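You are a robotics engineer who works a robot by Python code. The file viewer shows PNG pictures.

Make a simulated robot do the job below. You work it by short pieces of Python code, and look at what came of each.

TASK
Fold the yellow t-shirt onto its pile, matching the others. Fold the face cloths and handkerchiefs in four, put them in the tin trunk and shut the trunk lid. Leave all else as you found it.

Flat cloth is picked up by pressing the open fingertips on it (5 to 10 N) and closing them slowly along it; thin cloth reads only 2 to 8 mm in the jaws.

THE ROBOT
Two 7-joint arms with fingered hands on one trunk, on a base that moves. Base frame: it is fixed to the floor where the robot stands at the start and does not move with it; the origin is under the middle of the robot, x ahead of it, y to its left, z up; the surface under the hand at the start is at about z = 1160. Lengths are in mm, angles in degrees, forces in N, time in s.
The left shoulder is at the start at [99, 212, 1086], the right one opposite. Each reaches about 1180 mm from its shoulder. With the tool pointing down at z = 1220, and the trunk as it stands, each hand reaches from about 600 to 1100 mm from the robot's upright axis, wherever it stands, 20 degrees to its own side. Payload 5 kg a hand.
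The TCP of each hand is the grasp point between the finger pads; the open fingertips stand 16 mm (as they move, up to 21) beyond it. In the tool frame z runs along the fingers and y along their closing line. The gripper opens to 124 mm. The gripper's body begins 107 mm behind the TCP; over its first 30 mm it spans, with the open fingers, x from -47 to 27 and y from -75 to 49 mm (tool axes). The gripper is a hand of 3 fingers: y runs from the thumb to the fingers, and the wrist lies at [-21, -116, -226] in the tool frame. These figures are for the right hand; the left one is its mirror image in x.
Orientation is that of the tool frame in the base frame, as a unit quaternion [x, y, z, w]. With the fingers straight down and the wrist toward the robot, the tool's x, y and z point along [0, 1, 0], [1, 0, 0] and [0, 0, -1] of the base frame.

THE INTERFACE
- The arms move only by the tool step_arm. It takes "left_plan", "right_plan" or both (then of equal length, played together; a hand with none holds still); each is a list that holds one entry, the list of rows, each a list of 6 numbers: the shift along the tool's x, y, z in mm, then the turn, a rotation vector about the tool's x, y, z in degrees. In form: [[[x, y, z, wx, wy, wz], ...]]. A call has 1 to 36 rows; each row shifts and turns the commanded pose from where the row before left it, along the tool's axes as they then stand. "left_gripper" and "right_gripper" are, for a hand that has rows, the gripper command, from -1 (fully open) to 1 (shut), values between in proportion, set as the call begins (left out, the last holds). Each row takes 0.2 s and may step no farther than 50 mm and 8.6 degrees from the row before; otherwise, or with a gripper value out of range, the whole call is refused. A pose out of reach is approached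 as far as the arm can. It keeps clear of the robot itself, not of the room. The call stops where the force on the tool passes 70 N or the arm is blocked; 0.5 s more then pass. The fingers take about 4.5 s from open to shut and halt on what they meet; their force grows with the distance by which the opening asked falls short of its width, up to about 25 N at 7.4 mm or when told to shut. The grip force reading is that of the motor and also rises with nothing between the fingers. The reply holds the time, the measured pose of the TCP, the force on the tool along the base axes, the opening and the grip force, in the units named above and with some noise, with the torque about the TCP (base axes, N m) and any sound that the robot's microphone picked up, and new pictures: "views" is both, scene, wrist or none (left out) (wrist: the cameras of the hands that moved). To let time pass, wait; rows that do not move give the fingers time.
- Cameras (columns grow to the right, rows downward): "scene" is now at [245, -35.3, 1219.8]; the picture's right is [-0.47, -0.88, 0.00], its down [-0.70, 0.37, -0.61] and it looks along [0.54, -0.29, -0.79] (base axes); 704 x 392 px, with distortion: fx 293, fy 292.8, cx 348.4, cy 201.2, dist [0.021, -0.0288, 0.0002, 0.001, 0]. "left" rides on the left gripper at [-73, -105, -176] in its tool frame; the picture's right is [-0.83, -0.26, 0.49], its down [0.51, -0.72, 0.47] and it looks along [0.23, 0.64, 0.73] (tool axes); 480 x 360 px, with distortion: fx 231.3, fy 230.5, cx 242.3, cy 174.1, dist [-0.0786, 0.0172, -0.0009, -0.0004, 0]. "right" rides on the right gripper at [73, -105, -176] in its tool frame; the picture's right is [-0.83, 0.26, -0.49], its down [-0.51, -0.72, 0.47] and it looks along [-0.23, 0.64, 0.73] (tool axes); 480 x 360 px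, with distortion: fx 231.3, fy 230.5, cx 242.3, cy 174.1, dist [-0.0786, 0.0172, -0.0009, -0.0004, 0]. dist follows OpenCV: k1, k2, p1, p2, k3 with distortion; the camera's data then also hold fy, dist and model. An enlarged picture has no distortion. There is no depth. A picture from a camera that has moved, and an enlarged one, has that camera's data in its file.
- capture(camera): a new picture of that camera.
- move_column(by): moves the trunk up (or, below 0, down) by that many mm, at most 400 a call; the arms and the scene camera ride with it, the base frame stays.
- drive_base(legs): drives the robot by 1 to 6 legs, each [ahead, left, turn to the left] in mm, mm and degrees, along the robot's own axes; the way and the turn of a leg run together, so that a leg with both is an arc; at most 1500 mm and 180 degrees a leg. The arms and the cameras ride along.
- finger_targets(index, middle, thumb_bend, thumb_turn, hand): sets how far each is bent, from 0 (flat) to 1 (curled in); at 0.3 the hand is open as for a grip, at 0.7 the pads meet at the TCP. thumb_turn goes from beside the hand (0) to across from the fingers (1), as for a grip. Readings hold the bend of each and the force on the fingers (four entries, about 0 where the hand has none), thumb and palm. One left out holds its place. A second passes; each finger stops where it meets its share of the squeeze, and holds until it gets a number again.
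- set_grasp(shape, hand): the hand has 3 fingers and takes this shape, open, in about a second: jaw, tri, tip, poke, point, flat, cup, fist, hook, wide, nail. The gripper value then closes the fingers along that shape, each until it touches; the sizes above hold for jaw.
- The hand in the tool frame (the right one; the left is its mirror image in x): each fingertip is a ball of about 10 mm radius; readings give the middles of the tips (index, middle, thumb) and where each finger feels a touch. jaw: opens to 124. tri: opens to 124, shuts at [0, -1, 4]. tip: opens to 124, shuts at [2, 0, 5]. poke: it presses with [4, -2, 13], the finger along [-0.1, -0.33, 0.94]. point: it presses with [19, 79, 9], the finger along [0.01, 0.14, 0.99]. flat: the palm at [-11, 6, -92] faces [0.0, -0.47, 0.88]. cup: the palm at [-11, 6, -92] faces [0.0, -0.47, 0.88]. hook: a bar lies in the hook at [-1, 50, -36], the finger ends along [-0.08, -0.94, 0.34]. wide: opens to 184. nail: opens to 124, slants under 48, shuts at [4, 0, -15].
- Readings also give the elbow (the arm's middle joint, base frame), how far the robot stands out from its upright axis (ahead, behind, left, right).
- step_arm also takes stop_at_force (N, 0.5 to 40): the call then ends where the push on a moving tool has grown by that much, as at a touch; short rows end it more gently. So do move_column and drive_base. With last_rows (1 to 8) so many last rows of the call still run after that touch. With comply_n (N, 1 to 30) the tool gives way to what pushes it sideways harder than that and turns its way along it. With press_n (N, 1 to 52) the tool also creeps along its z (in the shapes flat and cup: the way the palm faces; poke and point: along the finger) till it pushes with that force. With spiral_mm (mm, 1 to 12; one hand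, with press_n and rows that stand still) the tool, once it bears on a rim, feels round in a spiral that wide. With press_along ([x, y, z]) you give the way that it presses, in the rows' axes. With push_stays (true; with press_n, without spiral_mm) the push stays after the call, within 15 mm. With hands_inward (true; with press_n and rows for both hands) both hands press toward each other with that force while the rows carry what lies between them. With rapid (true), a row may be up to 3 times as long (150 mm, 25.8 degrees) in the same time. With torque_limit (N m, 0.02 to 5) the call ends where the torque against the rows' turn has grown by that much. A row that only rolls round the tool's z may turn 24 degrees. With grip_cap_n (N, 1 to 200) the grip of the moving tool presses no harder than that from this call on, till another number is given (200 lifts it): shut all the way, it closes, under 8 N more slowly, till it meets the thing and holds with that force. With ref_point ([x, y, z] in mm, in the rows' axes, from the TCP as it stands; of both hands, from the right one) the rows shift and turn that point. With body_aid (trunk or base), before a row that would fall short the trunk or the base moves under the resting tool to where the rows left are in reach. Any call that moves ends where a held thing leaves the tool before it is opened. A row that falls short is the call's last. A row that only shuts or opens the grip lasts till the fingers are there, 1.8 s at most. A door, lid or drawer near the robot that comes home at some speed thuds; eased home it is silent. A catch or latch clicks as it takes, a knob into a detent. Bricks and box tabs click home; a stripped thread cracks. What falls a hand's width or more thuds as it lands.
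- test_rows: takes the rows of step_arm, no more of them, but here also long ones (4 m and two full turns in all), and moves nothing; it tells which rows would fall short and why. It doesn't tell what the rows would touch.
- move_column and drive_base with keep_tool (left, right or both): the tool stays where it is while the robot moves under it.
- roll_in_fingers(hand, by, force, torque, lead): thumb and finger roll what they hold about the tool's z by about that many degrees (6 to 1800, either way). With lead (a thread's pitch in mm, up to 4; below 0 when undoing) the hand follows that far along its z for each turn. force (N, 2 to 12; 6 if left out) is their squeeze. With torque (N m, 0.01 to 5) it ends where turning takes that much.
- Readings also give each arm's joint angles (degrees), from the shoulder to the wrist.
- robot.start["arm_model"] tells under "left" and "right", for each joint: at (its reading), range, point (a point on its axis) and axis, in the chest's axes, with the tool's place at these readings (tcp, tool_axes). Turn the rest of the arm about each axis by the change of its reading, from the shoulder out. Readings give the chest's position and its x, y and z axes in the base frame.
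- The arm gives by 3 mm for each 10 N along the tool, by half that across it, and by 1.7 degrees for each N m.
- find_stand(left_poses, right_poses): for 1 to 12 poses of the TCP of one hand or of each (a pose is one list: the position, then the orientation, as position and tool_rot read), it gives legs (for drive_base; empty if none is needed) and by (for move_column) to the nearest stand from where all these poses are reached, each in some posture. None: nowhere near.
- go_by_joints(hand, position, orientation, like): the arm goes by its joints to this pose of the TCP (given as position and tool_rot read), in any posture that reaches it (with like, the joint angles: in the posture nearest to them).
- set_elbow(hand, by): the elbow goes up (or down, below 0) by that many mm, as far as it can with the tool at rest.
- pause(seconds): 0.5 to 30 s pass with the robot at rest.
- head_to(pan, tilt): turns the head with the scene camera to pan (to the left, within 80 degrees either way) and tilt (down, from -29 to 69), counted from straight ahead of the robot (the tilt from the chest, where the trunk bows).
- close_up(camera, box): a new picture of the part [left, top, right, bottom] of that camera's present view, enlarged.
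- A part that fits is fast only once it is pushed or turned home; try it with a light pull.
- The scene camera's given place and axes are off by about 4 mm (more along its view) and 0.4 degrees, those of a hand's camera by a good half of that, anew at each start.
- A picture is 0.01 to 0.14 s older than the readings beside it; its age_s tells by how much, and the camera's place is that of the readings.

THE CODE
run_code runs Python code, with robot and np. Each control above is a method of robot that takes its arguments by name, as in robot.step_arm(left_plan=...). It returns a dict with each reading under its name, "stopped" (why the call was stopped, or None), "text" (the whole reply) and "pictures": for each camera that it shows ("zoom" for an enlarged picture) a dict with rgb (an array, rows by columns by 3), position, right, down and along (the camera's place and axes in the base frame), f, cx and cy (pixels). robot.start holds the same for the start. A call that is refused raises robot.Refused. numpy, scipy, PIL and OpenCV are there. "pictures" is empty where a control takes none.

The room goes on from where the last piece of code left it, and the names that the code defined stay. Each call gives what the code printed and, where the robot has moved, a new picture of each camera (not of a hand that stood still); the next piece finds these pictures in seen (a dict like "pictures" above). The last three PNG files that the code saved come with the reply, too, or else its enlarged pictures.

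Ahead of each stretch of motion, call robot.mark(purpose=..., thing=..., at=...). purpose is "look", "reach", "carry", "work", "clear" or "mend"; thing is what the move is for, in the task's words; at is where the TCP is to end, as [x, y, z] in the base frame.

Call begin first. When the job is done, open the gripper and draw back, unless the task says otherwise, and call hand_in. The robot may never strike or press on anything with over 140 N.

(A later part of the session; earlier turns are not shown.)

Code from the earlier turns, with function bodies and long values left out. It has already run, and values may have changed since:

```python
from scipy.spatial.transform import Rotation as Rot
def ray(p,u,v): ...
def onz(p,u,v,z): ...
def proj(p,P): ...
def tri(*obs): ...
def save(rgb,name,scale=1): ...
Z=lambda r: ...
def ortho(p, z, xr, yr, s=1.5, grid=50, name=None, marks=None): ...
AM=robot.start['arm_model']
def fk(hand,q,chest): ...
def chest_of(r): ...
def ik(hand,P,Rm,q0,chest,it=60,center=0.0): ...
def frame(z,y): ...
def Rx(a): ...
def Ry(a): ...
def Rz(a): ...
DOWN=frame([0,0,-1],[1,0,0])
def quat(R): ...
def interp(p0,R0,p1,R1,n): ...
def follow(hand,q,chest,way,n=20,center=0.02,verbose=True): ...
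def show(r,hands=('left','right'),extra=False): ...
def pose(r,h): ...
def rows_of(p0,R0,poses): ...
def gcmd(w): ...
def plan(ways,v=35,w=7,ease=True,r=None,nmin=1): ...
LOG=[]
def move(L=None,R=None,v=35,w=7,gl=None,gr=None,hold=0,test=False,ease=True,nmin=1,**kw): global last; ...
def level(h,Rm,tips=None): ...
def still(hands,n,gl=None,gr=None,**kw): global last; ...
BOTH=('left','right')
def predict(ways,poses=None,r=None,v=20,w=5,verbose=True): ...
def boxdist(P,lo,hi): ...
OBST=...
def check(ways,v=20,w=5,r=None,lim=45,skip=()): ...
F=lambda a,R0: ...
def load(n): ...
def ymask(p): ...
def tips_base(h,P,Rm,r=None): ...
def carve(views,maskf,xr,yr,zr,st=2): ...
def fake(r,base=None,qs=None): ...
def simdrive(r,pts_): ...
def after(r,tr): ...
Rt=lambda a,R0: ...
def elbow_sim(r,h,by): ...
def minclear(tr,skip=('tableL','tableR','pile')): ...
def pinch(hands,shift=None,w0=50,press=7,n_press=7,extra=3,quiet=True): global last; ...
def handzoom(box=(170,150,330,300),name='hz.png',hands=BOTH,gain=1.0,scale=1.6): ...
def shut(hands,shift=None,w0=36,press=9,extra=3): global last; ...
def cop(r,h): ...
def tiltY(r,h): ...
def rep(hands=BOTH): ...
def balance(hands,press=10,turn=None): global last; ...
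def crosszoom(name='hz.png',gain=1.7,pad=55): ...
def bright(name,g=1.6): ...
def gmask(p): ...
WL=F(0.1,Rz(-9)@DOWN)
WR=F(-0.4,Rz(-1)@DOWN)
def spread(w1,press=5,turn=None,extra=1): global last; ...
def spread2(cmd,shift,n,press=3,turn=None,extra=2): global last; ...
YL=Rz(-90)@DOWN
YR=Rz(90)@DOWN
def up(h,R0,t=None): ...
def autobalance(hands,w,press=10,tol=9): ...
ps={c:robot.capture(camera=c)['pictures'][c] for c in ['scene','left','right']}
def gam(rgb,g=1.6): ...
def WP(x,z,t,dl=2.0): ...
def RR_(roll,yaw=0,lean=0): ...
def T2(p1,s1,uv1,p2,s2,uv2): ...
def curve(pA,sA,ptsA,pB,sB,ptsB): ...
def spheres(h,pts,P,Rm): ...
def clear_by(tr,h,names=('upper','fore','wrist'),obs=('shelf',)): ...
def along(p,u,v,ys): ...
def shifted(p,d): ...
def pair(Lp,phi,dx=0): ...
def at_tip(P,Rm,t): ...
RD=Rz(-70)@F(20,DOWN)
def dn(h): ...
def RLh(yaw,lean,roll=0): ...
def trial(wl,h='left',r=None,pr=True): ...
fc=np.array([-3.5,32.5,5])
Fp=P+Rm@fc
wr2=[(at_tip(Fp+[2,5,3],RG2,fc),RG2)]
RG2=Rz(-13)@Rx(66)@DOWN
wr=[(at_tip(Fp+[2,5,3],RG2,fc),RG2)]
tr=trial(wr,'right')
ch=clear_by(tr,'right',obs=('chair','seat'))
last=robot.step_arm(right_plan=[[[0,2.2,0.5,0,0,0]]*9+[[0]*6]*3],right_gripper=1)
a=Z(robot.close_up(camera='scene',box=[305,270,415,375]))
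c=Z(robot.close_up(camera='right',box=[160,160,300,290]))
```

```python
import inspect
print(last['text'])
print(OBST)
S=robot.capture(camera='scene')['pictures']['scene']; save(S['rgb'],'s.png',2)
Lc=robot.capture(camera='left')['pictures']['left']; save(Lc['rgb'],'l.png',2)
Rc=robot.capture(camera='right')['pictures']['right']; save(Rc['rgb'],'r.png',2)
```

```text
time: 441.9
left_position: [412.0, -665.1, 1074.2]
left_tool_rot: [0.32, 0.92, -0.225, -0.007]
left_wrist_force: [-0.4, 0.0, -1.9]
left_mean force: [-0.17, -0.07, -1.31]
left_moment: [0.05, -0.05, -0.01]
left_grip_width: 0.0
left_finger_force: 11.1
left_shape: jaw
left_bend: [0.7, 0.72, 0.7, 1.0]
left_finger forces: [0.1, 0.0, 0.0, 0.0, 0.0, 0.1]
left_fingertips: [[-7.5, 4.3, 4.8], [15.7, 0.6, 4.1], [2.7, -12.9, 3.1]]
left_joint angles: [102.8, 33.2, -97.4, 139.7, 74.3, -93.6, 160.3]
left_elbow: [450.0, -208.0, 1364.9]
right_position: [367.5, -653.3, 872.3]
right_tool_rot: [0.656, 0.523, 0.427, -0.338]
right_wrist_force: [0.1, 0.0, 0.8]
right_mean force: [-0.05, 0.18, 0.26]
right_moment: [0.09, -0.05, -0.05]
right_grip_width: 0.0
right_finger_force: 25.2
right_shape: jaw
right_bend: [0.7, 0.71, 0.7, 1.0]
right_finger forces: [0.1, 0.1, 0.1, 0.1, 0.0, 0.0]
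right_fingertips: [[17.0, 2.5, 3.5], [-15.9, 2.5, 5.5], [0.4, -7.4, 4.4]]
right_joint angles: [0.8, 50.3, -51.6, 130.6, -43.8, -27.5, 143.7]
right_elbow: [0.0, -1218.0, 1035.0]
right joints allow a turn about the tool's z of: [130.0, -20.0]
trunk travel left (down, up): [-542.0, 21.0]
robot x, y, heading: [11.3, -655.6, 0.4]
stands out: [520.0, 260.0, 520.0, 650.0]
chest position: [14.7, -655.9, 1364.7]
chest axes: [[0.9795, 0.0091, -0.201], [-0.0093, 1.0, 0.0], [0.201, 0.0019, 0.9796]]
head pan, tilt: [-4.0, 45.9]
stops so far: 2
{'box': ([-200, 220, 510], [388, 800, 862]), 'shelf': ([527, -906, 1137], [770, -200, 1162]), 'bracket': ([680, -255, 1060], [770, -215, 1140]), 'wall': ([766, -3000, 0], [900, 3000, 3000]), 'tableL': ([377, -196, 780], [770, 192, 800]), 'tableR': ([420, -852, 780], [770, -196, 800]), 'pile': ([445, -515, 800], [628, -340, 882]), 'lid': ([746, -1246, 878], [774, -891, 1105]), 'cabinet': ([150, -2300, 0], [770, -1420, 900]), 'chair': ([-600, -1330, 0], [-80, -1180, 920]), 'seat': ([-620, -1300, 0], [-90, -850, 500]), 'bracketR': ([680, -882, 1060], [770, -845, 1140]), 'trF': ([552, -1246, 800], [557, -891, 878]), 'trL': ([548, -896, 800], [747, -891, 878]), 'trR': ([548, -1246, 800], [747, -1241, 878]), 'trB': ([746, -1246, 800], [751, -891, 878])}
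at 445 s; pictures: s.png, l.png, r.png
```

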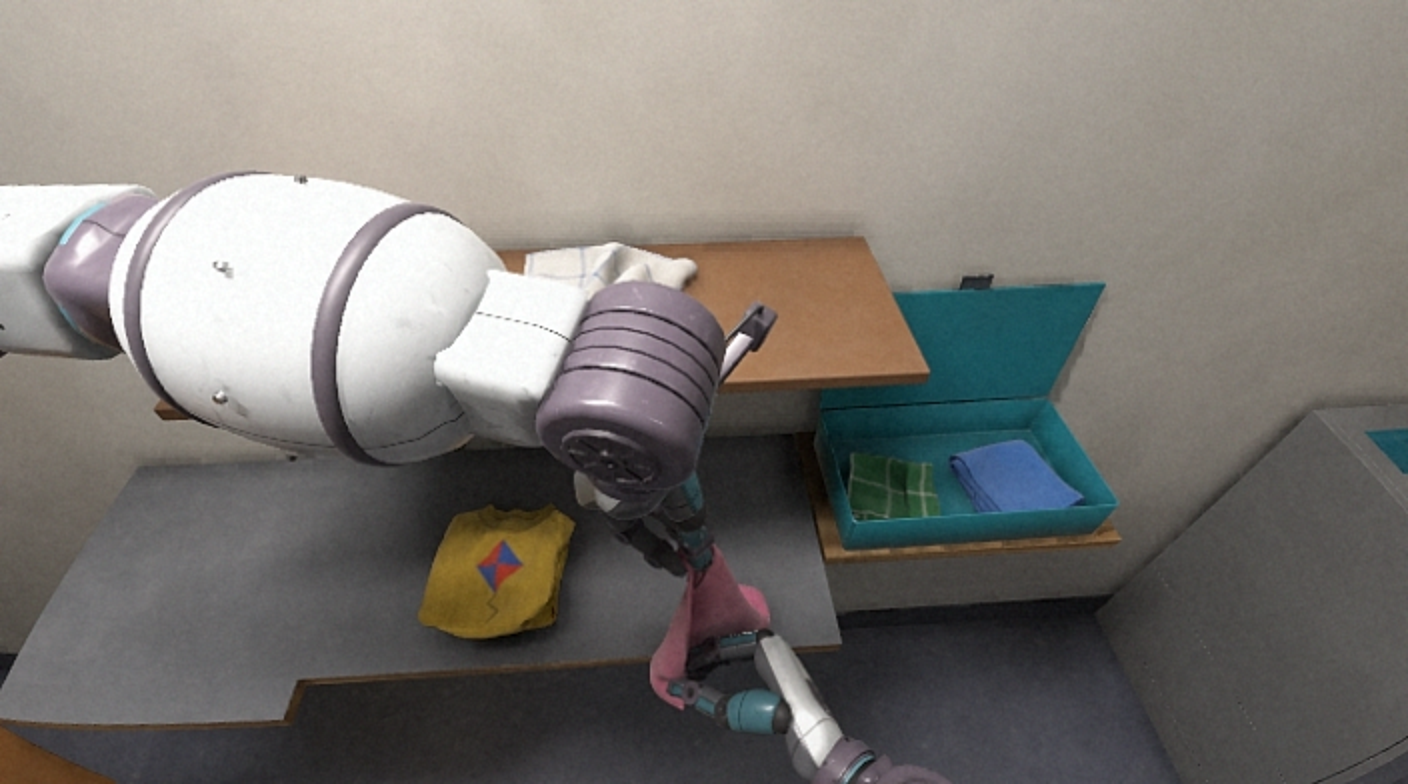

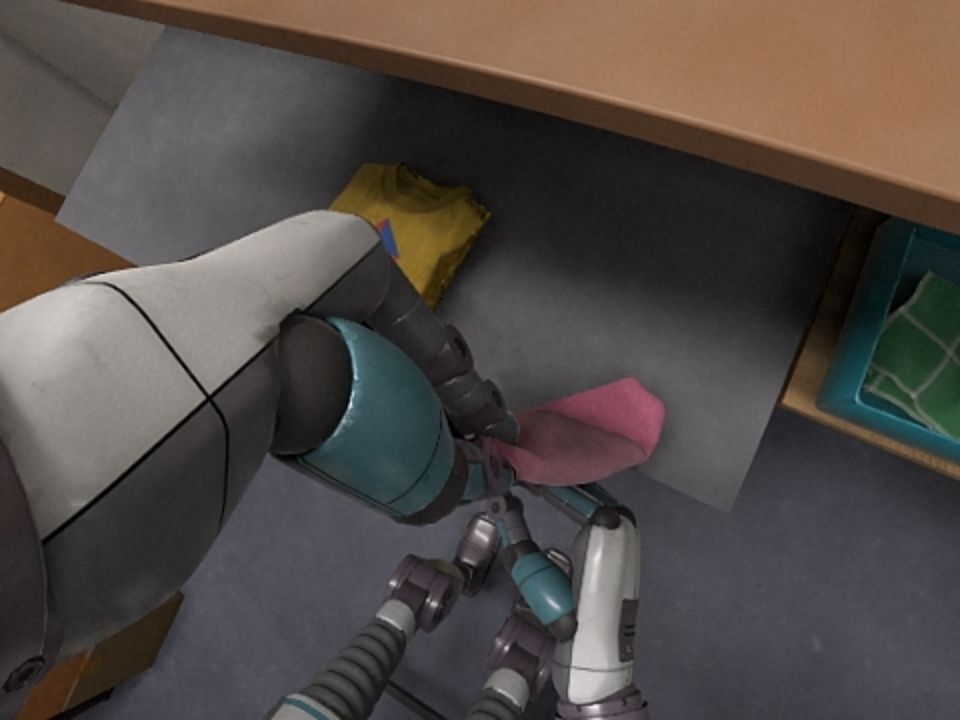

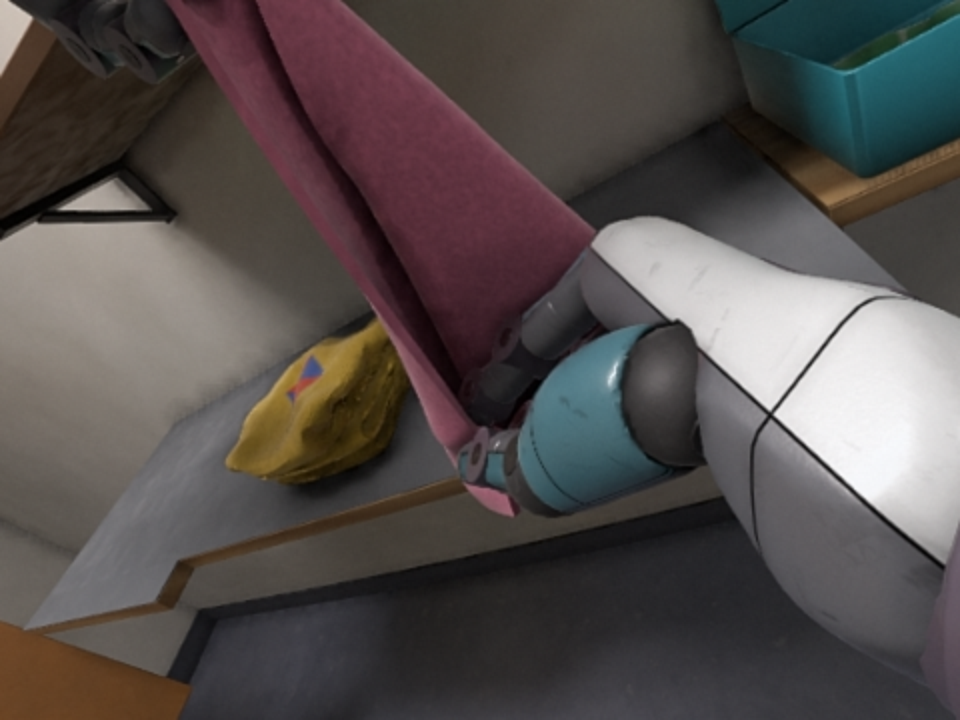

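```python
print(YL.round(2),YR.round(2),DOWN)
def desc(Rm):
    z=Rm[:,2]; y=Rm[:,1]
    return 'z%s y%s'%(z.round(2),y.round(2))
for i,r in enumerate(LOG):
    if r['time']>300:
        s='%d t%.0f '%(i,r['time'])
        for h in BOTH:
            p,Rm=pose(r,h); s+=' | %s %s %s w%.0f q%s ez%.0f'%(h[0],p.round(),desc(Rm),r[h+'_grip_width'],np.round(r[h+'_joint angles']).astype(int).tolist(),r[h+'_elbow'][2])
        print(s)
```

```text
1. ] y[ 0.9  0.3 -0.2] w0 q[29, 57, -56, 138, 27, -74, 58] ez1096
89 t330  | l [ 676. -625.  827.] z[ 0.3 -0.  -0.9] y[-0. -1.  0.] w0 q[49, 33, -54, 95, 65, -57, -55] ez1040 | r [ 671. -793.  824.] z[-0.1 -0.  -1. ] y[ 1.  -0.  -0.1] w0 q[45, 39, -54, 105, 22, -74, 54] ez1044
90 t334  | l [ 499. -627.  837.] z[ 0.8 -0.  -0.6] y[-0. -1. -0.] w0 q[14, 41, -48, 126, 6, -34, -42] ez983 | r [ 480. -792.  834.] z[ 0.5 -0.  -0.9] y[ 0.9 -0.   0.5] w0 q[14, 49, -58, 130, -40, -67, 83] ez1024
91 t335  | l [ 506. -625.  838.] z[ 0.8 -0.  -0.6] y[-0. -1. -0.] w0 q[15, 41, -48, 126, 7, -34, -42] ez985 | r [ 484. -791.  836.] z[ 0.5  0.  -0.9] y[0.9 0.  0.5] w0 q[15, 49, -57, 130, -40, -66, 83] ez1025
92 t336  | l [ 508. -616.  839.] z[ 0.8  0.  -0.6] y[ 0. -1.  0.] w44 q[15, 42, -48, 126, 7, -34, -41] ez989 | r [ 482. -793.  840.] z[ 0.5 -0.  -0.9] y[0.9 0.  0.5] w32 q[15, 49, -57, 131, -36, -68, 80] ez1026
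93 t338  | l [ 491. -590.  915.] z[ 0.8  0.  -0.7] y[ 0. -1.  0.] w44 q[21, 49, -46, 136, 20, -44, -38] ez1035 | r [ 478. -786.  895.] z[ 0.3  0.1 -0.9] y[0.9 0.2 0.3] w31 q[24, 56, -56, 139, -12, -64, 69] ez1080
94 t340  | l [ 492. -590.  915.] z[ 0.8  0.  -0.7] y[ 0. -1.  0.] w0 q[21, 49, -46, 136, 20, -44, -38] ez1034 | r [ 478. -786.  895.] z[ 0.3  0.1 -0.9] y[0.9 0.2 0.3] w31 q[23, 56, -56, 139, -13, -64, 69] ez1080
95 t342  | l [ 481. -668.  829.] z[ 0.2  0.2 -0.9] y[ 0.  -1.  -0.2] w0 q[37, 29, -55, 119, 38, -80, -33] ez978 | r [ 504. -793.  823.] z[-0.  0. -1.] y[1.  0.3 0. ] w31 q[35, 53, -59, 127, 16, -66, 55] ez1079
96 t343  | l [ 480. -668.  829.] z[ 0.2  0.2 -0.9] y[ 0.  -1.  -0.2] w0 q[37, 29, -55, 119, 38, -80, -33] ez978 | r [ 504. -792.  819.] z[-0.  0. -1.] y[1.  0.3 0. ] w31 q[35, 53, -59, 126, 16, -65, 55] ez1077
97 t346  | l [ 472. -556.  844.] z[ 0.3  0.2 -0.9] y[-0.  -1.  -0.2] w0 q[34, 43, -49, 125, 47, -75, -38] ez1026 | r [ 504. -792.  819.] z[ 0.  0. -1.] y[1.  0.3 0. ] w30 q[35, 53, -59, 126, 16, -65, 55] ez1077
98 t349  | l [ 490. -510.  950.] z[ 0.5 -0.  -0.8] y[ 0. -1.  0.] w0 q[26, 59, -38, 136, 53, -50, -44] ez1113 | r [ 511. -691.  822.] z[-0. -0. -1.] y[ 0.  1. -0.] w57 q[62, 46, -81, 110, 76, -48, -32] ez1138
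99 t351  | l [ 490. -510.  950.] z[ 0.5 -0.  -0.8] y[ 0. -1.  0.] w0 q[26, 59, -38, 136, 53, -50, -44] ez1113 | r [ 512. -690.  819.] z[-0. -0. -1.] y[ 0.  1. -0.] w56 q[62, 46, -81, 110, 76, -48, -32] ez1135
100 t356  | l [ 490. -510.  950.] z[ 0.5 -0.  -0.8] y[ 0. -1.  0.] w0 q[26, 59, -38, 136, 53, -50, -44] ez1113 | r [ 512. -689.  820.] z[-0. -0. -1.] y[ 0.  1. -0.] w0 q[62, 46, -81, 110, 76, -48, -32] ez1135
101 t358  | l [ 490. -510.  950.] z[ 0.5 -0.  -0.8] y[ 0. -1.  0.] w0 q[26, 59, -38, 136, 53, -50, -44] ez1113 | r [ 481. -693.  865.] z[ 0.1  0.1 -1. ] y[0.1 1.  0.1] w0 q[58, 53, -77, 120, 71, -39, -26] ez1148
102 t360  | l [ 490. -510.  950.] z[ 0.5 -0.  -0.8] y[ 0. -1.  0.] w0 q[26, 59, -38, 136, 53, -50, -44] ez1113 | r [ 444. -766.  950.] z[ 0.1  0.2 -1. ] y[0.4 0.9 0.2] w0 q[54, 69, -70, 134, 65, -35, -7] ez1217
103 t366  | l [ 490. -510.  949.] z[ 0.5 -0.  -0.8] y[ 0. -1.  0.] w0 q[26, 59, -38, 136, 53, -50, -44] ez1113 | r [  678. -1151.   843.] z[ 0.  0. -1.] y[ 1. -0.  0.] w0 q[48, 70, -58, 95, 49, -39, 38] ez1218
104 t368  | l [ 490. -510.  949.] z[ 0.5 -0.  -0.8] y[ 0. -1.  0.] w0 q[26, 59, -38, 136, 53, -50, -44] ez1113 | r [  667. -1138.   840.] z[-0.2  0.  -1. ] y[ 1.  -0.  -0.2] w0 q[51, 68, -59, 93, 57, -49, 31] ez1211
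105 t370  | l [ 490. -510.  949.] z[ 0.5 -0.  -0.8] y[ 0. -1.  0.] w0 q[26, 59, -38, 136, 53, -50, -44] ez1113 | r [  668. -1138.   840.] z[-0.2  0.  -1. ] y[ 1.  -0.  -0.2] w33 q[51, 68, -59, 93, 57, -49, 31] ez1211
106 t372  | l [ 490. -510.  949.] z[ 0.5 -0.  -0.8] y[ 0. -1.  0.] w0 q[26, 59, -38, 136, 53, -50, -44] ez1113 | r [  632. -1134.   890.] z[ 0. -0. -1.] y[1. 0. 0.] w33 q[46, 77, -57, 106, 47, -42, 44] ez1259
107 t372  | l [ 490. -510.  949.] z[ 0.5 -0.  -0.8] y[ 0. -1.  0.] w118 q[26, 59, -38, 136, 53, -50, -44] ez1113 | r [  632. -1134.   890.] z[ 0.  0. -1.] y[1. 0. 0.] w33 q[46, 77, -57, 106, 47, -42, 43] ez1259
108 t377  | l [ 627. -255. 1242.] z[-0.  0. -1.] y[ 0.8 -0.6 -0. ] w35 q[60, 67, -24, 108, 89, -84, -9] ez1254 | r [ 465. -850.  974.] z[-0.1  0.6 -0.8] y[ 1.   0.1 -0. ] w45 q[40, 83, -61, 133, 52, -20, 67] ez1288
109 t380  | l [ 601. -223. 1167.] z[ 0.1 -0.3 -0.9] y[ 0.3 -0.9  0.3] w90 q[36, 68, -9, 97, 120, -78, -57] ez1208 | r [ 465. -850.  975.] z[-0.1  0.6 -0.8] y[ 1.   0.1 -0. ] w45 q[40, 83, -61, 133, 52, -20, 67] ez1289
110 t381  | l [ 600. -223. 1164.] z[ 0.1 -0.3 -0.9] y[ 0.3 -0.9  0.3] w90 q[36, 68, -8, 97, 120, -77, -58] ez1206 | r [ 465. -850.  975.] z[-0.1  0.6 -0.8] y[ 1.   0.1 -0. ] w45 q[40, 83, -61, 133, 52, -20, 67] ez1289
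111 t383  | l [ 586. -162. 1162.] z[ 0.1 -0.3 -0.9] y[ 0.3 -0.9  0.3] w90 q[31, 70, -4, 92, 123, -81, -64] ez1219 | r [ 465. -850.  975.] z[-0.1  0.6 -0.8] y[ 1.   0.1 -0. ] w45 q[40, 83, -61, 133, 52, -20, 67] ez1289
112 t386  | l [ 584. -166. 1164.] z[ 0.5 -0.8 -0.4] y[ 0.2 -0.3  0.9] w51 q[14, 45, 23, 89, 142, -75, -75] ez1034 | r [ 465. -850.  975.] z[-0.1  0.6 -0.8] y[ 1.   0.1 -0. ] w45 q[40, 83, -61, 133, 52, -20, 67] ez1289
113 t387  | l [ 597. -192. 1160.] z[ 0.5 -0.8 -0.4] y[ 0.2 -0.3  0.9] w51 q[16, 43, 21, 90, 141, -73, -75] ez1024 | r [ 465. -850.  975.] z[-0.1  0.6 -0.8] y[ 1.   0.1 -0. ] w45 q[40, 83, -61, 133, 52, -20, 67] ez1289
114 t390  | l [ 598. -189. 1176.] z[ 0.5 -0.8 -0.4] y[ 0.2 -0.3  0.9] w0 q[16, 45, 21, 91, 142, -72, -74] ez1031 | r [ 465. -850.  975.] z[-0.1  0.6 -0.8] y[ 1.   0.1 -0. ] w45 q[40, 83, -61, 133, 52, -20, 67] ez1289
115 t396  | l [ 425. -591. 1247.] z[-0.1  0.1 -1. ] y[ 0.6 -0.8 -0.2] w0 q[82, 42, -47, 138, 86, -98, 33] ez1262 | r [ 465. -850.  974.] z[-0.1  0.6 -0.8] y[ 1.   0.1 -0. ] w45 q[40, 83, -61, 133, 52, -20, 67] ez1289
116 t405  | l [ 425. -591. 1247.] z[-0.1  0.1 -1. ] y[ 0.6 -0.8 -0.2] w0 q[82, 42, -47, 138, 86, -98, 33] ez1262 | r [ 465. -850.  974.] z[-0.1  0.6 -0.8] y[ 1.   0.1 -0. ] w45 q[40, 83, -61, 133, 52, -20, 67] ez1289
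117 t408  | l [ 425. -591. 1247.] z[-0.1  0.1 -1. ] y[ 0.6 -0.8 -0.2] w0 q[82, 42, -47, 138, 86, -98, 33] ez1262 | r [ 465. -850.  974.] z[-0.1  0.6 -0.8] y[ 1.   0.1 -0. ] w45 q[40, 83, -61, 133, 52, -20, 67] ez1289
118 t413  | l [ 454. -636. 1228.] z[-0.1  0.1 -1. ] y[ 0.6 -0.8 -0.2] w0 q[86, 38, -56, 134, 82, -94, 34] ez1271 | r [ 465. -850.  975.] z[-0.1  0.6 -0.8] y[ 1.   0.1 -0. ] w45 q[40, 83, -61, 133, 52, -20, 67] ez1289
119 t425  | l [ 448. -670. 1185.] z[-0.1 -0.4 -0.9] y[ 0.6  0.7 -0.4] w0 q[113, 32, -89, 134, 88, -98, 154] ez1439 | r [ 446. -828.  982.] z[-0.1  0.7 -0.7] y[ 1.   0.1 -0. ] w45 q[32, 83, -56, 136, 32, -16, 90] ez1285
120 t429  | l [ 448. -670. 1185.] z[-0.1 -0.4 -0.9] y[ 0.6  0.7 -0.4] w0 q[113, 32, -89, 134, 88, -99, 155] ez1439 | r [ 446. -828.  982.] z[-0.1  0.7 -0.7] y[ 1.   0.1 -0. ] w45 q[32, 83, -56, 136, 32, -16, 90] ez1285
121 t432  | l [ 412. -665. 1075.] z[-0.2 -0.4 -0.9] y[ 0.6  0.7 -0.4] w0 q[103, 33, -97, 140, 74, -94, 160] ez1364 | r [ 395. -805.  900.] z[ 0.1  0.7 -0.7] y[ 1.  -0.1  0. ] w45 q[1, 73, -41, 137, -15, -27, 125] ez1198
122 t436  | l [ 412. -665. 1075.] z[-0.2 -0.4 -0.9] y[ 0.6  0.7 -0.4] w0 q[103, 33, -97, 140, 74, -94, 160] ez1364 | r [ 345. -667.  871.] z[-0.   0.9 -0.4] y[ 1.  0. -0.] w45 q[0, 54, -46, 128, -20, -8, 123] ez1062
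123 t437  | l [ 412. -665. 1074.] z[-0.2 -0.4 -0.9] y[ 0.6  0.7 -0.4] w0 q[103, 33, -97, 140, 74, -94, 160] ez1365 | r [ 345. -667.  871.] z[-0.   0.9 -0.4] y[ 1.  0. -0.] w45 q[6, 57, -53, 128, -45, -10, 150] ez1077
124 t439  | l [ 412. -665. 1075.] z[-0.2 -0.4 -0.9] y[ 0.6  0.7 -0.4] w0 q[103, 33, -97, 140, 74, -94, 160] ez1365 | r [ 347. -653.  874.] z[ 0.2  0.9 -0.4] y[ 1.  -0.2  0. ] w45 q[-2, 50, -51, 132, -46, -28, 144] ez1038
125 t442  | l [ 412. -665. 1074.] z[-0.2 -0.4 -0.9] y[ 0.6  0.7 -0.4] w0 q[103, 33, -97, 140, 74, -94, 160] ez1365 | r [ 368. -653.  872.] z[ 0.2  0.9 -0.4] y[ 1.  -0.2  0. ] w0 q[1, 50, -52, 131, -44, -28, 144] ez1035
at 445 s; pictures: none, as the robot has not moved
```

```python
print(YL.round(2).tolist(),YR.round(2).tolist(),DOWN.tolist())
for i,r in enumerate(LOG):
    if 78<=i<=89:
        s='%d t%.0f '%(i,r['time'])
        for h in BOTH:
            p,Rm=pose(r,h); s+=' | %s %s %s w%.0f q%s ez%.0f'%(h[0],p.round(),desc(Rm),r[h+'_grip_width'],np.round(r[h+'_joint angles']).astype(int).tolist(),r[h+'_elbow'][2])
        print(s)
print(AM['left']['range'],AM['right']['range'])
```

```text
[[1.0, 0.0, 0.0], [0.0, -1.0, 0.0], [0.0, 0.0, -1.0]] [[-1.0, 0.0, 0.0], [0.0, 1.0, 0.0], [0.0, 0.0, -1.0]] [[-0.0, 1.0, 0.0], [1.0, 0.0, 0.0], [0.0, 0.0, -1.0]]
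78 t287  | l [ 606. -705. 1179.] z[ 0. -0. -1.] y[ 0.8 -0.6  0. ] w41 q[81, 31, -61, 120, 58, -86, 40] ez1227 | r [ 484. -945.  959.] z[ 0.   0.3 -0.9] y[ 1. -0.  0.] w58 q[23, 86, -40, 135, 37, -40, 74] ez1306
79 t290  | l [ 615. -713. 1179.] z[ 0. -0. -1.] y[ 0.8 -0.6  0. ] w0 q[82, 30, -61, 118, 57, -86, 40] ez1227 | r [ 484. -945.  959.] z[ 0.   0.3 -0.9] y[ 1. -0.  0.] w58 q[23, 86, -40, 135, 37, -40, 74] ez1306
80 t292  | l [ 546. -659. 1297.] z[ 0.  0. -1.] y[ 0.5 -0.9  0. ] w0 q[87, 35, -49, 122, 82, -89, 20] ez1277 | r [ 485. -945.  959.] z[ 0.   0.3 -0.9] y[ 1. -0.  0.] w58 q[23, 86, -40, 135, 37, -40, 74] ez1306
81 t295  | l [ 441. -630. 1270.] z[-0.  0. -1.] y[-0. -1. -0.] w0 q[80, 39, -44, 130, 100, -88, -4] ez1241 | r [ 485. -945.  959.] z[ 0.   0.3 -0.9] y[ 1. -0.  0.] w58 q[23, 86, -40, 135, 37, -40, 74] ez1306
82 t307  | l [ 420. -605. 1266.] z[-0. -0. -1.] y[-1.  -0.2  0. ] w0 q[95, 33, -65, 116, 133, -106, -75] ez1326 | r [ 462. -815. 1015.] z[-0.1  0.8 -0.6] y[ 1.   0.1 -0. ] w58 q[26, 81, -44, 133, 68, -15, 58] ez1267
83 t311  | l [ 400. -605. 1125.] z[-0. -0. -1.] y[-1.  -0.2  0. ] w0 q[85, 36, -72, 122, 120, -100, -80] ez1251 | r [ 473. -686.  974.] z[-0.7  0.6 -0.3] y[0.6 0.8 0. ] w46 q[40, 46, -49, 103, 125, -60, -5] ez1061
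84 t315  | l [ 400. -605. 1125.] z[-0. -0. -1.] y[-1.  -0.2  0. ] w0 q[85, 36, -72, 122, 120, -100, -80] ez1251 | r [ 399. -653.  951.] z[-0.7  0.6 -0.3] y[ 0.6  0.8 -0. ] w46 q[34, 48, -51, 111, 121, -52, -4] ez1052
85 t318  | l [ 400. -605. 1125.] z[-0. -0. -1.] y[-1.  -0.2  0. ] w0 q[85, 36, -72, 122, 120, -100, -80] ez1251 | r [ 408. -639.  950.] z[-0.7  0.6 -0.3] y[ 0.6  0.8 -0. ] w0 q[35, 46, -52, 110, 120, -52, -3] ez1044
86 t323  | l [ 368. -622.  876.] z[-0. -0. -1.] y[-0.1 -1.   0. ] w0 q[57, 52, -80, 131, 66, -53, -21] ez1138 | r [ 368. -796.  869.] z[-0.2  0.1 -1. ] y[ 0.9  0.3 -0.2] w0 q[29, 61, -55, 140, 31, -70, 55] ez1121
87 t325  | l [ 386. -625.  851.] z[-0.  0. -1.] y[-0. -1. -0.] w0 q[56, 51, -80, 127, 64, -51, -20] ez1126 | r [ 384. -792.  849.] z[-0.2  0.1 -1. ] y[ 0.9  0.3 -0.2] w0 q[29, 58, -56, 138, 27, -74, 58] ez1096
88 t327  | l [ 386. -624.  851.] z[-0.  0. -1.] y[ 0. -1. -0.] w0 q[36, 45, -56, 127, 61, -65, -28] ez1040 | r [ 384. -792.  849.] z[-0.2  0.1 -1. ] y[ 0.9  0.3 -0.2] w0 q[29, 57, -56, 138, 27, -74, 58] ez1096
89 t330  | l [ 676. -625.  827.] z[ 0.3 -0.  -0.9] y[-0. -1.  0.] w0 q[49, 33, -54, 95, 65, -57, -55] ez1040 | r [ 671. -793.  824.] z[-0.1 -0.  -1. ] y[ 1.  -0.  -0.1] w0 q[45, 39, -54, 105, 22, -74, 54] ez1044
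[[-66.0, 170.0], [-23.0, 147.0], [-147.0, 147.0], [2.0, 144.0], [-164.0, 164.0], [-115.0, 115.0], [-172.0, 172.0]] [[-66.0, 170.0], [-23.0, 147.0], [-147.0, 147.0], [2.0, 144.0], [-164.0, 164.0], [-115.0, 115.0], [-172.0, 172.0]]
at 445 s; pictures: none, as the robot has not moved
```

```python
a=Z(robot.close_up(camera='scene',box=[300,240,410,370])); save(gam(a['rgb'],0.7),'a.png',1)
b=Z(robot.close_up(camera='right',box=[20,0,180,100])); save(gam(b['rgb'],0.6),'b.png',1)
c=Z(robot.close_up(camera='left',box=[200,170,350,280])); save(gam(c['rgb'],0.6),'c.png',1)
```

```text
at 445 s; pictures: a.png, b.png, c.png
```

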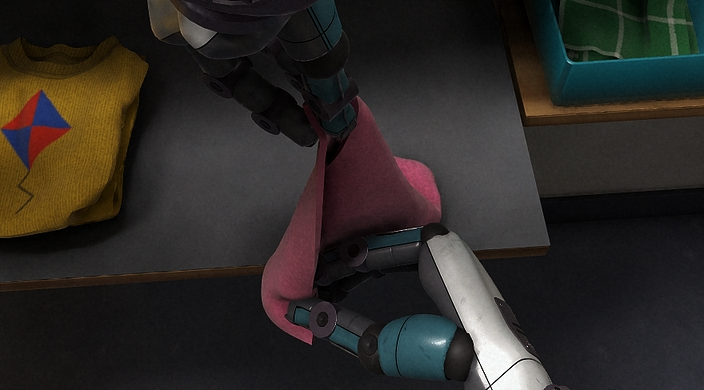

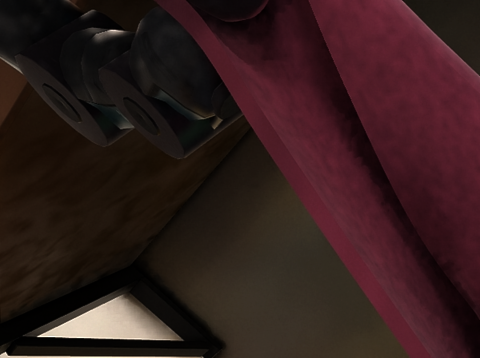

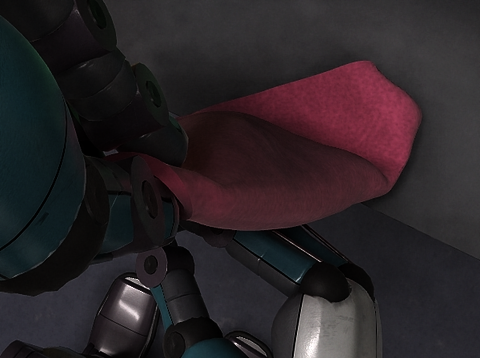

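```python
def OR(psi,a,b):
    # upright hand with fingers toward heading psi, then tilted so that z points forward by a and to the right by b (deg)
    zt=np.array([np.tan(np.radians(a)),-np.tan(np.radians(b)),-1.]); zt/=np.linalg.norm(zt)
    ax=np.cross([0,0,-1.],zt); s=np.linalg.norm(ax)
    T=np.eye(3) if s<1e-9 else Rot.from_rotvec(ax/s*np.arcsin(s)).as_matrix()
    return T@Rz(psi)@DOWN
def unOR(Rm):
    zt=Rm[:,2]; a=np.degrees(np.arctan2(zt[0],-zt[2])); b=np.degrees(np.arctan2(-zt[1],-zt[2]))
    T=OR(0,a,b)@DOWN.T; y=(T.T@Rm)[:,1]
    return round(np.degrees(np.arctan2(y[1],y[0]))),round(a),round(b)
print(unOR(pose(last,'left')[1]),unOR(pose(last,'right')[1]))
for psi in (70,90,110,130):
  for a,b in ((0,20),(0,40),(20,20),(20,40),(-15,40),(0,55)):
    print(psi,a,b,end=' : ')
    tr=trial([((385,-620,985),OR((psi+52)/2,a/2-5,(b+25)/2)),((370,-605,900),OR(psi,a,b))])
```

```text
(52, -10, 25) (-13, 27, -65)
70 0 20 : 11 [  68.   37.  -94.  139.   45. -111.  171.] elb [ 366. -184. 1134.] wrist [ 310. -623. 1147.] margin J7 1 q2max 37 err 0.0 armclear 57
70 0 40 : 11 [  72.   50. -100.  142.   40.  -82.  170.] elb [ 318.  -98. 1191.] wrist [ 310. -538. 1138.] margin J4 1 q2max 50 err 15.0 armclear 112
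70 20 20 : 11 [  58.   35.  -96.  142.   15. -114.  171.] elb [ 325. -198. 1070.] wrist [ 234. -630. 1116.] margin J4 1 q2max 36 err 34.6 armclear 51
70 20 40 : 11 [ 52.  49. -90. 143.  13. -95. 171.] elb [ 252. -107. 1099.] wrist [ 256. -550. 1097.] margin J4 1 q2max 49 err 48.0 armclear 91
70 -15 40 : 11 [  84.   48. -106.  137.   59.  -75.  163.] elb [ 352. -106. 1245.] wrist [ 364. -537. 1145.] margin J4 2 q2max 48 err 0.0 armclear 95
70 0 55 : 11 [  74.   59. -106.  141.   36.  -59.  169.] elb [ 272.  -51. 1225.] wrist [ 310. -478. 1112.] margin J4 1 q2max 59 err 27.1 armclear 117
90 0 20 : 11 [  54.   34.  -76.  135.   51. -114.  171.] elb [ 319. -202. 1062.] wrist [ 347. -634. 1153.] margin J6 1 q2max 36 err 35.6 armclear 53
90 0 40 : 11 [ 48.  46. -69. 138.  51. -98. 171.] elb [ 252. -121. 1082.] wrist [ 349. -549. 1147.] margin J7 1 q2max 46 err 0.0 armclear 92
90 20 20 : 11 [  41.   32.  -75.  141.   18. -114.  171.] elb [ 249. -220.  996.] wrist [ 265. -640. 1137.] margin J4 1 q2max 34 err 65.7 armclear 47
90 20 40 : 11 [  33.   43.  -64.  143.   24. -103.  171.] elb [ 181. -140. 1021.] wrist [ 283. -558. 1126.] margin J4 1 q2max 43 err 25.9 armclear 75
90 -15 40 : 11 [ 73.  47. -92. 132.  72. -85. 171.] elb [ 338. -115. 1192.] wrist [ 403. -551. 1146.] margin J7 1 q2max 47 err 0.0 armclear 70
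90 0 55 : 11 [ 63.  58. -88. 138.  56. -67. 171.] elb [ 255.  -58. 1184.] wrist [ 349. -487. 1124.] margin J4 1 q2max 58 err 7.3 armclear 114
110 0 20 : 13 [  45.   30.  -63.  132.   56. -114.  171.] elb [ 281. -227. 1012.] wrist [ 379. -633. 1161.] margin J6 1 q2max 34 err 72.3 armclear 46
110 0 40 : 13 [  29.   34.  -44.  134.   56. -114.  171.] elb [ 180. -197.  977.] wrist [ 389. -548. 1147.] margin J6 1 q2max 39 err 12.7 armclear 72
110 20 20 : 13 [  28.   24.  -55.  140.   17. -114.  171.] elb [ 174. -275.  935.] wrist [ 297. -637. 1159.] margin J6 1 q2max 33 err 99.0 armclear 40
110 20 40 : 13 [  19.   31.  -42.  141.   31. -114.  171.] elb [ 110. -215.  946.] wrist [ 317. -554. 1143.] margin J4 1 q2max 38 err 13.8 armclear 59
110 -15 40 : 13 [  39.   36.  -50.  126.   72. -114.  171.] elb [ 233. -184. 1011.] wrist [ 443. -553. 1138.] margin J6 1 q2max 41 err 9.2 armclear 30
110 0 55 : 14 [ 35.  49. -52. 134.  68. -88. 171.] elb [ 181. -101. 1060.] wrist [ 389. -487. 1124.] margin J7 1 q2max 49 err 0.0 armclear 84
130 0 20 : 17 [  36.   25.  -50.  131.   58. -114.  171.] elb [ 238. -263.  967.] wrist [ 402. -619. 1172.] margin J6 1 q2max 34 err 109.2 armclear 40
130 0 40 : 17 [  25.   28.  -35.  130.   63. -114.  171.] elb [ 160. -237.  947.] wrist [ 422. -536. 1143.] margin J6 1 q2max 37 err 46.1 armclear 51
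130 20 20 : 17 [  17.   12.  -38.  139.   12. -114.  171.] elb [ 107. -365.  893.] wrist [ 328. -619. 1181.] margin J6 1 q2max 33 err 135.3 armclear 37
130 20 40 : 17 [  13.   21.  -28.  138.   37. -114.  171.] elb [  73. -291.  908.] wrist [ 352. -538. 1148.] margin J6 1 q2max 36 err 47.3 armclear 52
130 -15 40 : 17 [  37.   34.  -47.  121.   82. -114.  171.] elb [ 230. -195. 1002.] wrist [ 477. -543. 1123.] margin J6 1 q2max 38 err 23.3 armclear -2
130 0 55 : 18 [  17.   27.  -24.  128.   68. -114.  171.] elb [ 103. -237.  934.] wrist [ 428. -478. 1113.] margin J6 1 q2max 41 err 9.6 armclear 48
at 445 s; pictures: none, as the robot has not moved
```

```python
for uv in ((395,160),(425,162),(440,200),(438,222)):
    print(onz(a,uv,804).round()) if True else None
pL,RL0=pose(last,'left'); pR,RR0=pose(last,'right')
print(np.linalg.norm(pL-pR),(pR-pL).round())
def RD(roll,yaw=0,lean=0): return Rz(yaw)@Ry(-lean)@Rx(roll)@DOWN
def pr2(Lp,phi,dx,D):
    Lp=np.array(Lp,float); d=np.sqrt(D*D-dx*dx); return Lp+np.array([dx,-d*np.sin(np.radians(phi)),-d*np.cos(np.radians(phi))])
Ls=[(392,-660,1055),(372,-640,990),(360,-620,925),(358,-608,880)]
Rs=[pr2(Ls[0],14,-45,201),pr2(Ls[1],42,-35,199),pr2(Ls[2],70,-15,197),pr2(Ls[3],90,-4,196)]
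WL=list(zip(Ls,[OR(62,-19,30),OR(82,-18,42),OR(98,-12,51),OR(108,-6,56)]))
WR=list(zip(Rs,[RD(62,-10,0),RD(50,-4,-2),RD(38,2,-5),RD(30,5,-6)]))
print(np.round(Rs))
tr=check(dict(left=WL,right=WR))
for h in tr: print(h,[t[0].round().astype(int).tolist() for t in tr[h][::4]])
ps=move(L=WL,R=WR,v=16,w=4,test=True)
print([round(np.linalg.norm(x[0]-y[0])) for x,y in zip(ps['left'],ps['right'])])
```

```text
Traceback (most recent call last):
  File "code205", line 2, in <module>
    print(onz(a,uv,804).round()) if True else None
          ~~~^^^^^^^^^^
TypeError: onz() missing 1 required positional argument: 'z'
at 445 s; pictures: none, as the robot has not moved
```

```python
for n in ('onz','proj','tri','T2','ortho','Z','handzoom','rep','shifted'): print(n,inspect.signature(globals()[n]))
for uv in ((395,160),(425,162),(440,200),(438,222)):
    print(onz(a,*uv,804).round())
pL,RL0=pose(last,'left'); pR,RR0=pose(last,'right')
print(np.linalg.norm(pL-pR),(pR-pL).round())
def RD(roll,yaw=0,lean=0): return Rz(yaw)@Ry(-lean)@Rx(roll)@DOWN
def pr2(Lp,phi,dx,D):
    Lp=np.array(Lp,float); d=np.sqrt(D*D-dx*dx); return Lp+np.array([dx,-d*np.sin(np.radians(phi)),-d*np.cos(np.radians(phi))])
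Ls=[(392,-660,1055),(372,-640,990),(360,-620,925),(358,-608,880)]
Rs=[pr2(Ls[0],14,-45,201),pr2(Ls[1],42,-35,199),pr2(Ls[2],70,-15,197),pr2(Ls[3],90,-4,196)]
WL=list(zip(Ls,[OR(62,-19,30),OR(82,-18,42),OR(98,-12,51),OR(108,-6,56)]))
WR=list(zip(Rs,[RD(62,-10,0),RD(50,-4,-2),RD(38,2,-5),RD(30,5,-6)]))
print(np.round(Rs))
tr=check(dict(left=WL,right=WR))
for h in tr: print(h,[t[0].round().astype(int).tolist() for t in tr[h][::4]])
ps=move(L=WL,R=WR,v=16,w=4,test=True)
print([round(np.linalg.norm(x[0]-y[0])) for x,y in zip(ps['left'],ps['right'])])
```

```text
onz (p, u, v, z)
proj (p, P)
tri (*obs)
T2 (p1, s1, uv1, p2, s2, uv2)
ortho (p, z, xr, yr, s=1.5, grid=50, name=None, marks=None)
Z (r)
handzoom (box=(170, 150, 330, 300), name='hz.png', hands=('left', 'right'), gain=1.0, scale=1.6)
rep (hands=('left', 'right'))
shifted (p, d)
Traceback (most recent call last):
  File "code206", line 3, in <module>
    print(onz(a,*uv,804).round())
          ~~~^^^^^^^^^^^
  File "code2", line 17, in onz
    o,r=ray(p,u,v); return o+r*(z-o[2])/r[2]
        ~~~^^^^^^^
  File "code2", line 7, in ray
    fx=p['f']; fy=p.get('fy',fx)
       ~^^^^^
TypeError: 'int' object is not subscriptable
at 445 s; pictures: none, as the robot has not moved
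```

```python
ZA=Z(robot.close_up(camera='scene',box=[300,240,410,370]))
for uv in ((395,160),(425,162),(440,200),(438,222)):
    print(onz(ZA,*uv,804).round())
pL,RL0=pose(last,'left'); pR,RR0=pose(last,'right')
print(np.linalg.norm(pL-pR),(pR-pL).round())
def RD(roll,yaw=0,lean=0): return Rz(yaw)@Ry(-lean)@Rx(roll)@DOWN
def pr2(Lp,phi,dx,D):
    Lp=np.array(Lp,float); d=np.sqrt(D*D-dx*dx); return Lp+np.array([dx,-d*np.sin(np.radians(phi)),-d*np.cos(np.radians(phi))])
Ls=[(392,-660,1055),(372,-640,990),(360,-620,925),(358,-608,880)]
Rs=[pr2(Ls[0],14,-45,201),pr2(Ls[1],42,-35,199),pr2(Ls[2],70,-15,197),pr2(Ls[3],90,-4,196)]
WL=list(zip(Ls,[OR(62,-19,30),OR(82,-18,42),OR(98,-12,51),OR(108,-6,56)]))
WR=list(zip(Rs,[RD(62,-10,0),RD(50,-4,-2),RD(38,2,-5),RD(30,5,-6)]))
print(np.round(Rs))
tr=check(dict(left=WL,right=WR))
for h in tr: print(h,[t[0].round().astype(int).tolist() for t in tr[h][::4]])
ps=move(L=WL,R=WR,v=16,w=4,test=True)
print([round(np.linalg.norm(x[0]-y[0])) for x,y in zip(ps['left'],ps['right'])])
```

```text
[ 509. -737.  804.]
[ 506. -763.  804.]
[ 471. -771.  804.]
[ 452. -767.  804.]
207.0823507689635 [ -44.   12. -202.]
[[ 347. -707.  865.]
 [ 337. -771.  844.]
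 [ 345. -805.  858.]
 [ 354. -804.  880.]]
left 15 rows; end q [ 49.  54. -71. 132.  72. -76. 171.] elb [ 227.  -76. 1123.] err 0.0 minmargin J7 1 | near: {'shelf': (24, 'cam', 8)}
right 15 rows; end q [ 35.  77. -73. 141.  13. -39.  95.] elb [  107. -1324.  1232.] err 0.0 minmargin J4 3 | near: {}
  arm-arm (148, 'fingers', 'hand', 0)
left [[102, 33, -97, 139, 76, -93, 160], [97, 38, -96, 137, 84, -88, 164], [76, 46, -85, 136, 78, -87, 171], [51, 52, -71, 133, 72, -81, 171]]
right [[0, 51, -51, 131, -44, -27, 144], [-2, 62, -49, 132, -44, -23, 146], [10, 73, -59, 134, -26, -25, 132], [31, 77, -72, 139, 6, -34, 101]]
18 rows; every row is in reach
left fingertips at the last pose, as now bent (base frame): [[365.0, -609.0, 873.0], [343.0, -613.0, 881.0], [360.0, -619.0, 889.0]]
right fingertips at the last pose, as now bent (base frame): [[362.0, -789.0, 880.0], [356.0, -815.0, 867.0], [349.0, -801.0, 877.0]]
[206, 205, 203, 202, 201, 200, 200, 200, 200, 199, 198, 198, 198, 198, 195, 194, 195, 196]
at 445 s; pictures: scene, 537_zoom.png
```

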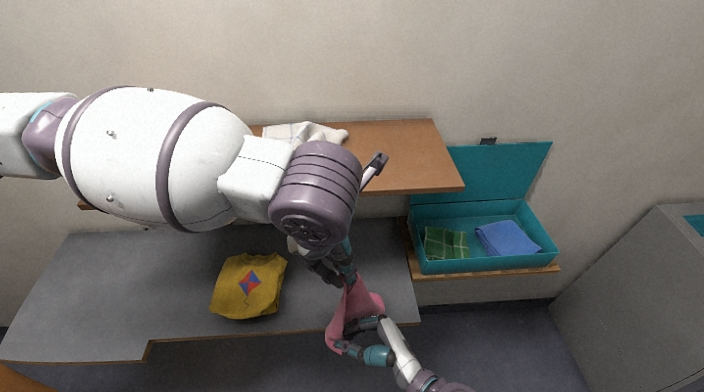

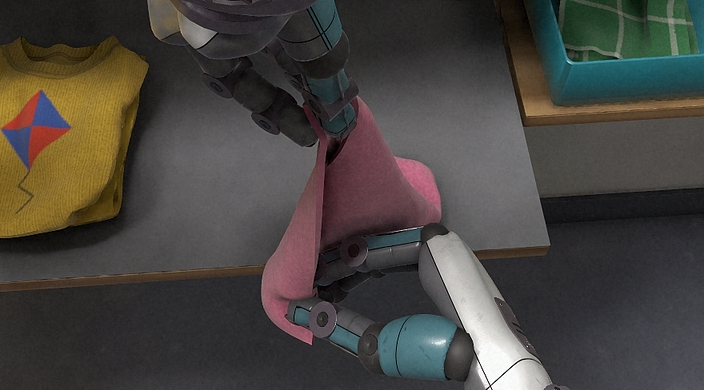

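```python
Ls=[(390,-660,1050),(355,-642,970),(322,-622,880),(305,-608,790)]
Rs=[pr2(Ls[0],13,-48,201),pr2(Ls[1],40,-38,199),pr2(Ls[2],68,-17,197),pr2(Ls[3],90,-4,196)]
WL=list(zip(Ls,[OR(62,-20,30),OR(82,-21,42),OR(98,-15,51),OR(108,-10,56)]))
WR=list(zip(Rs,[RD(62,-10,0),RD(50,-4,-2),RD(36,2,-4),RD(22,4,-4)]))
print(np.round(Rs))
tr=check(dict(left=WL,right=WR))
for h in tr: print(h,[t[0].round().astype(int).tolist() for t in tr[h][::4]])
ps=move(L=WL,R=WR,v=16,w=4,test=True)
print([round(np.linalg.norm(x[0]-y[0])) for x,y in zip(ps['left'],ps['right'])])
```

```text
[[ 342. -704.  860.]
 [ 317. -768.  820.]
 [ 305. -804.  806.]
 [ 301. -804.  790.]]
left 19 rows; end q [ 52.  54. -89. 127.  66. -64. 171.] elb [ 233.  -77. 1126.] err 0.0 minmargin J7 1 | near: {'shelf': (31, 'cam', 7), 'pile': (38, 'cam', 18)}
right 19 rows; end q [ 22.  70. -73. 137.  -8. -47.  98.] elb [   84. -1305.  1170.] err 0.0 minmargin J4 7 | near: {}
  arm-arm (148, 'fingers', 'hand', 0)
left [[102, 33, -97, 139, 76, -93, 160], [96, 37, -96, 136, 84, -88, 163], [81, 45, -94, 136, 79, -83, 171], [55, 50, -78, 135, 69, -83, 171], [51, 54, -85, 129, 66, -69, 171]]
right [[0, 51, -51, 131, -44, -27, 144], [-4, 60, -49, 132, -46, -23, 147], [3, 69, -56, 132, -35, -24, 137], [14, 74, -67, 134, -18, -29, 117], [21, 71, -72, 137, -9, -42, 101]]
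23 rows; every row is in reach
left fingertips at the last pose, as now bent (base frame): [[311.0, -610.0, 782.0], [290.0, -613.0, 792.0], [307.0, -619.0, 799.0]]
right fingertips at the last pose, as now bent (base frame): [[309.0, -789.0, 788.0], [303.0, -817.0, 778.0], [296.0, -802.0, 786.0]]
[206, 205, 203, 202, 201, 200, 200, 200, 200, 199, 198, 197, 198, 198, 198, 198, 196, 194, 193, 193, 194, 195, 196]
at 445 s; pictures: scene
```

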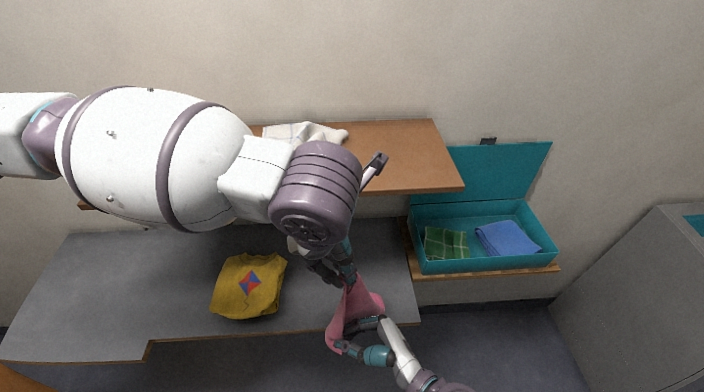

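```python
WL=list(zip(Ls,[OR(62,-20,30),OR(82,-20,42),OR(97,-12,51),OR(107,-3,56)]))
robot.mark(purpose='carry',thing='pink face cloth',at=[305,-608,790])
move(L=WL,R=WR,v=17,w=4,hold=3); show(last); rep()
S=robot.capture(camera='scene')['pictures']['scene']
ZA=Z(robot.close_up(camera='scene',box=[240,240,460,392])); save(gam(ZA['rgb'],0.7),'a.png',1.3)
```

```text
t 449.9 stopped: None
  left pos [304.3, -607.8, 790.4] F [-0.5, -0.5, -0.3] w 0.0 gf 10.9 ff [0.1, 0.0, 0.1, 0.0, 0.0, 0.0]
     q [42.5, 54.6, -79.1, 129.9, 58.0, -66.7, 171.3] elb [191.9, -73.0, 1100.0] tips [[-8.2, 3.2, 5.1], [16.3, 1.2, 5.2], [2.7, -12.9, 3.1]]
  right pos [300.9, -804.0, 789.8] F [-0.1, 0.3, -0.6] w 0.0 gf 24.9 ff [0.0, 0.0, 0.0, 0.0, 0.0, 0.0]
     q [21.7, 70.2, -73.1, 137.4, -8.3, -46.2, 98.3] elb [85.1, -1305.8, 1170.0] tips [[13.4, 9.0, 5.7], [-15.9, 2.5, 5.5], [1.0, -5.2, 3.5]]
   left_mean force : [-0.47, -0.6, -0.58]
   right_mean force : [-0.05, 0.25, -0.27]
   left joints allow a turn about the tool's z of : [110.0, -30.0]
   right joints allow a turn about the tool's z of : [100.0, -310.0]
   stops so far : 2
[('left', 'cop', [137.4, -82.0, -0.6], 'tilt -51.63', 'z', 790.4, 'ff', [0.1, 0.0, 0.1, 0.0, 0.0]), ('right', 'cop', [-56.2, -113.6, -0.7], 'tilt -3.88', 'z', 789.8, 'ff', [0.0, 0.0, 0.0, 0.0, 0.0])]
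at 451 s; pictures: scene, right, left, a.png
```

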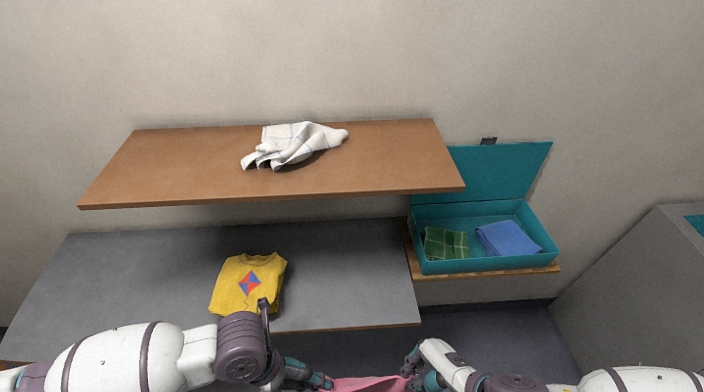

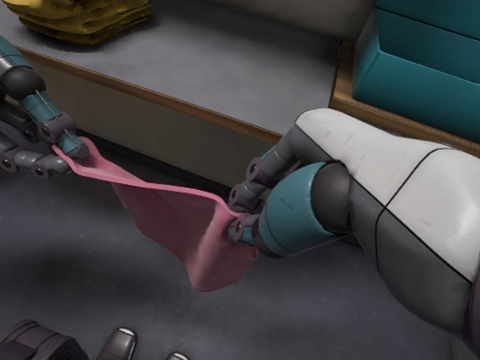

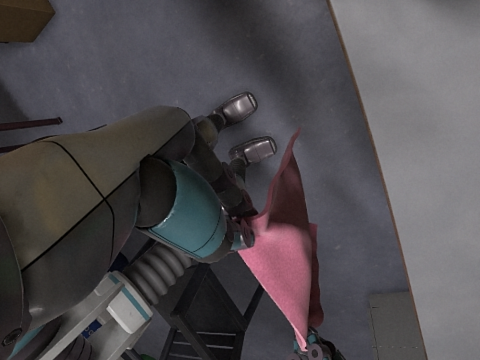

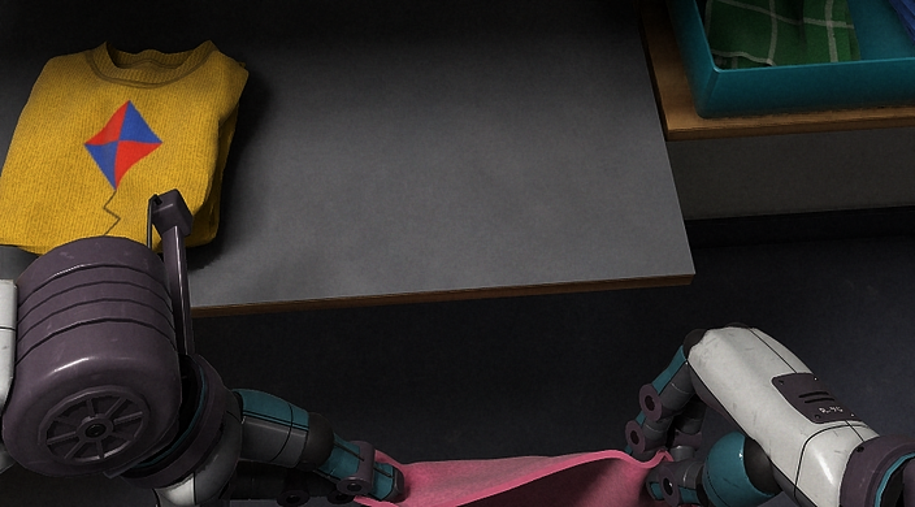

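```python
ZR=Z(robot.close_up(camera='right',box=[30,110,290,305])); save(gam(ZR['rgb'],0.65),'a.png',2)
ZL=Z(robot.close_up(camera='left',box=[130,110,430,360])); save(gam(ZL['rgb'],0.65),'b.png',2)
ZR2=Z(robot.close_up(camera='right',box=[195,180,285,260])); save(gam(ZR2['rgb'],0.65),'c.png',1.6)
```

```text
at 453 s; pictures: a.png, b.png, c.png
```

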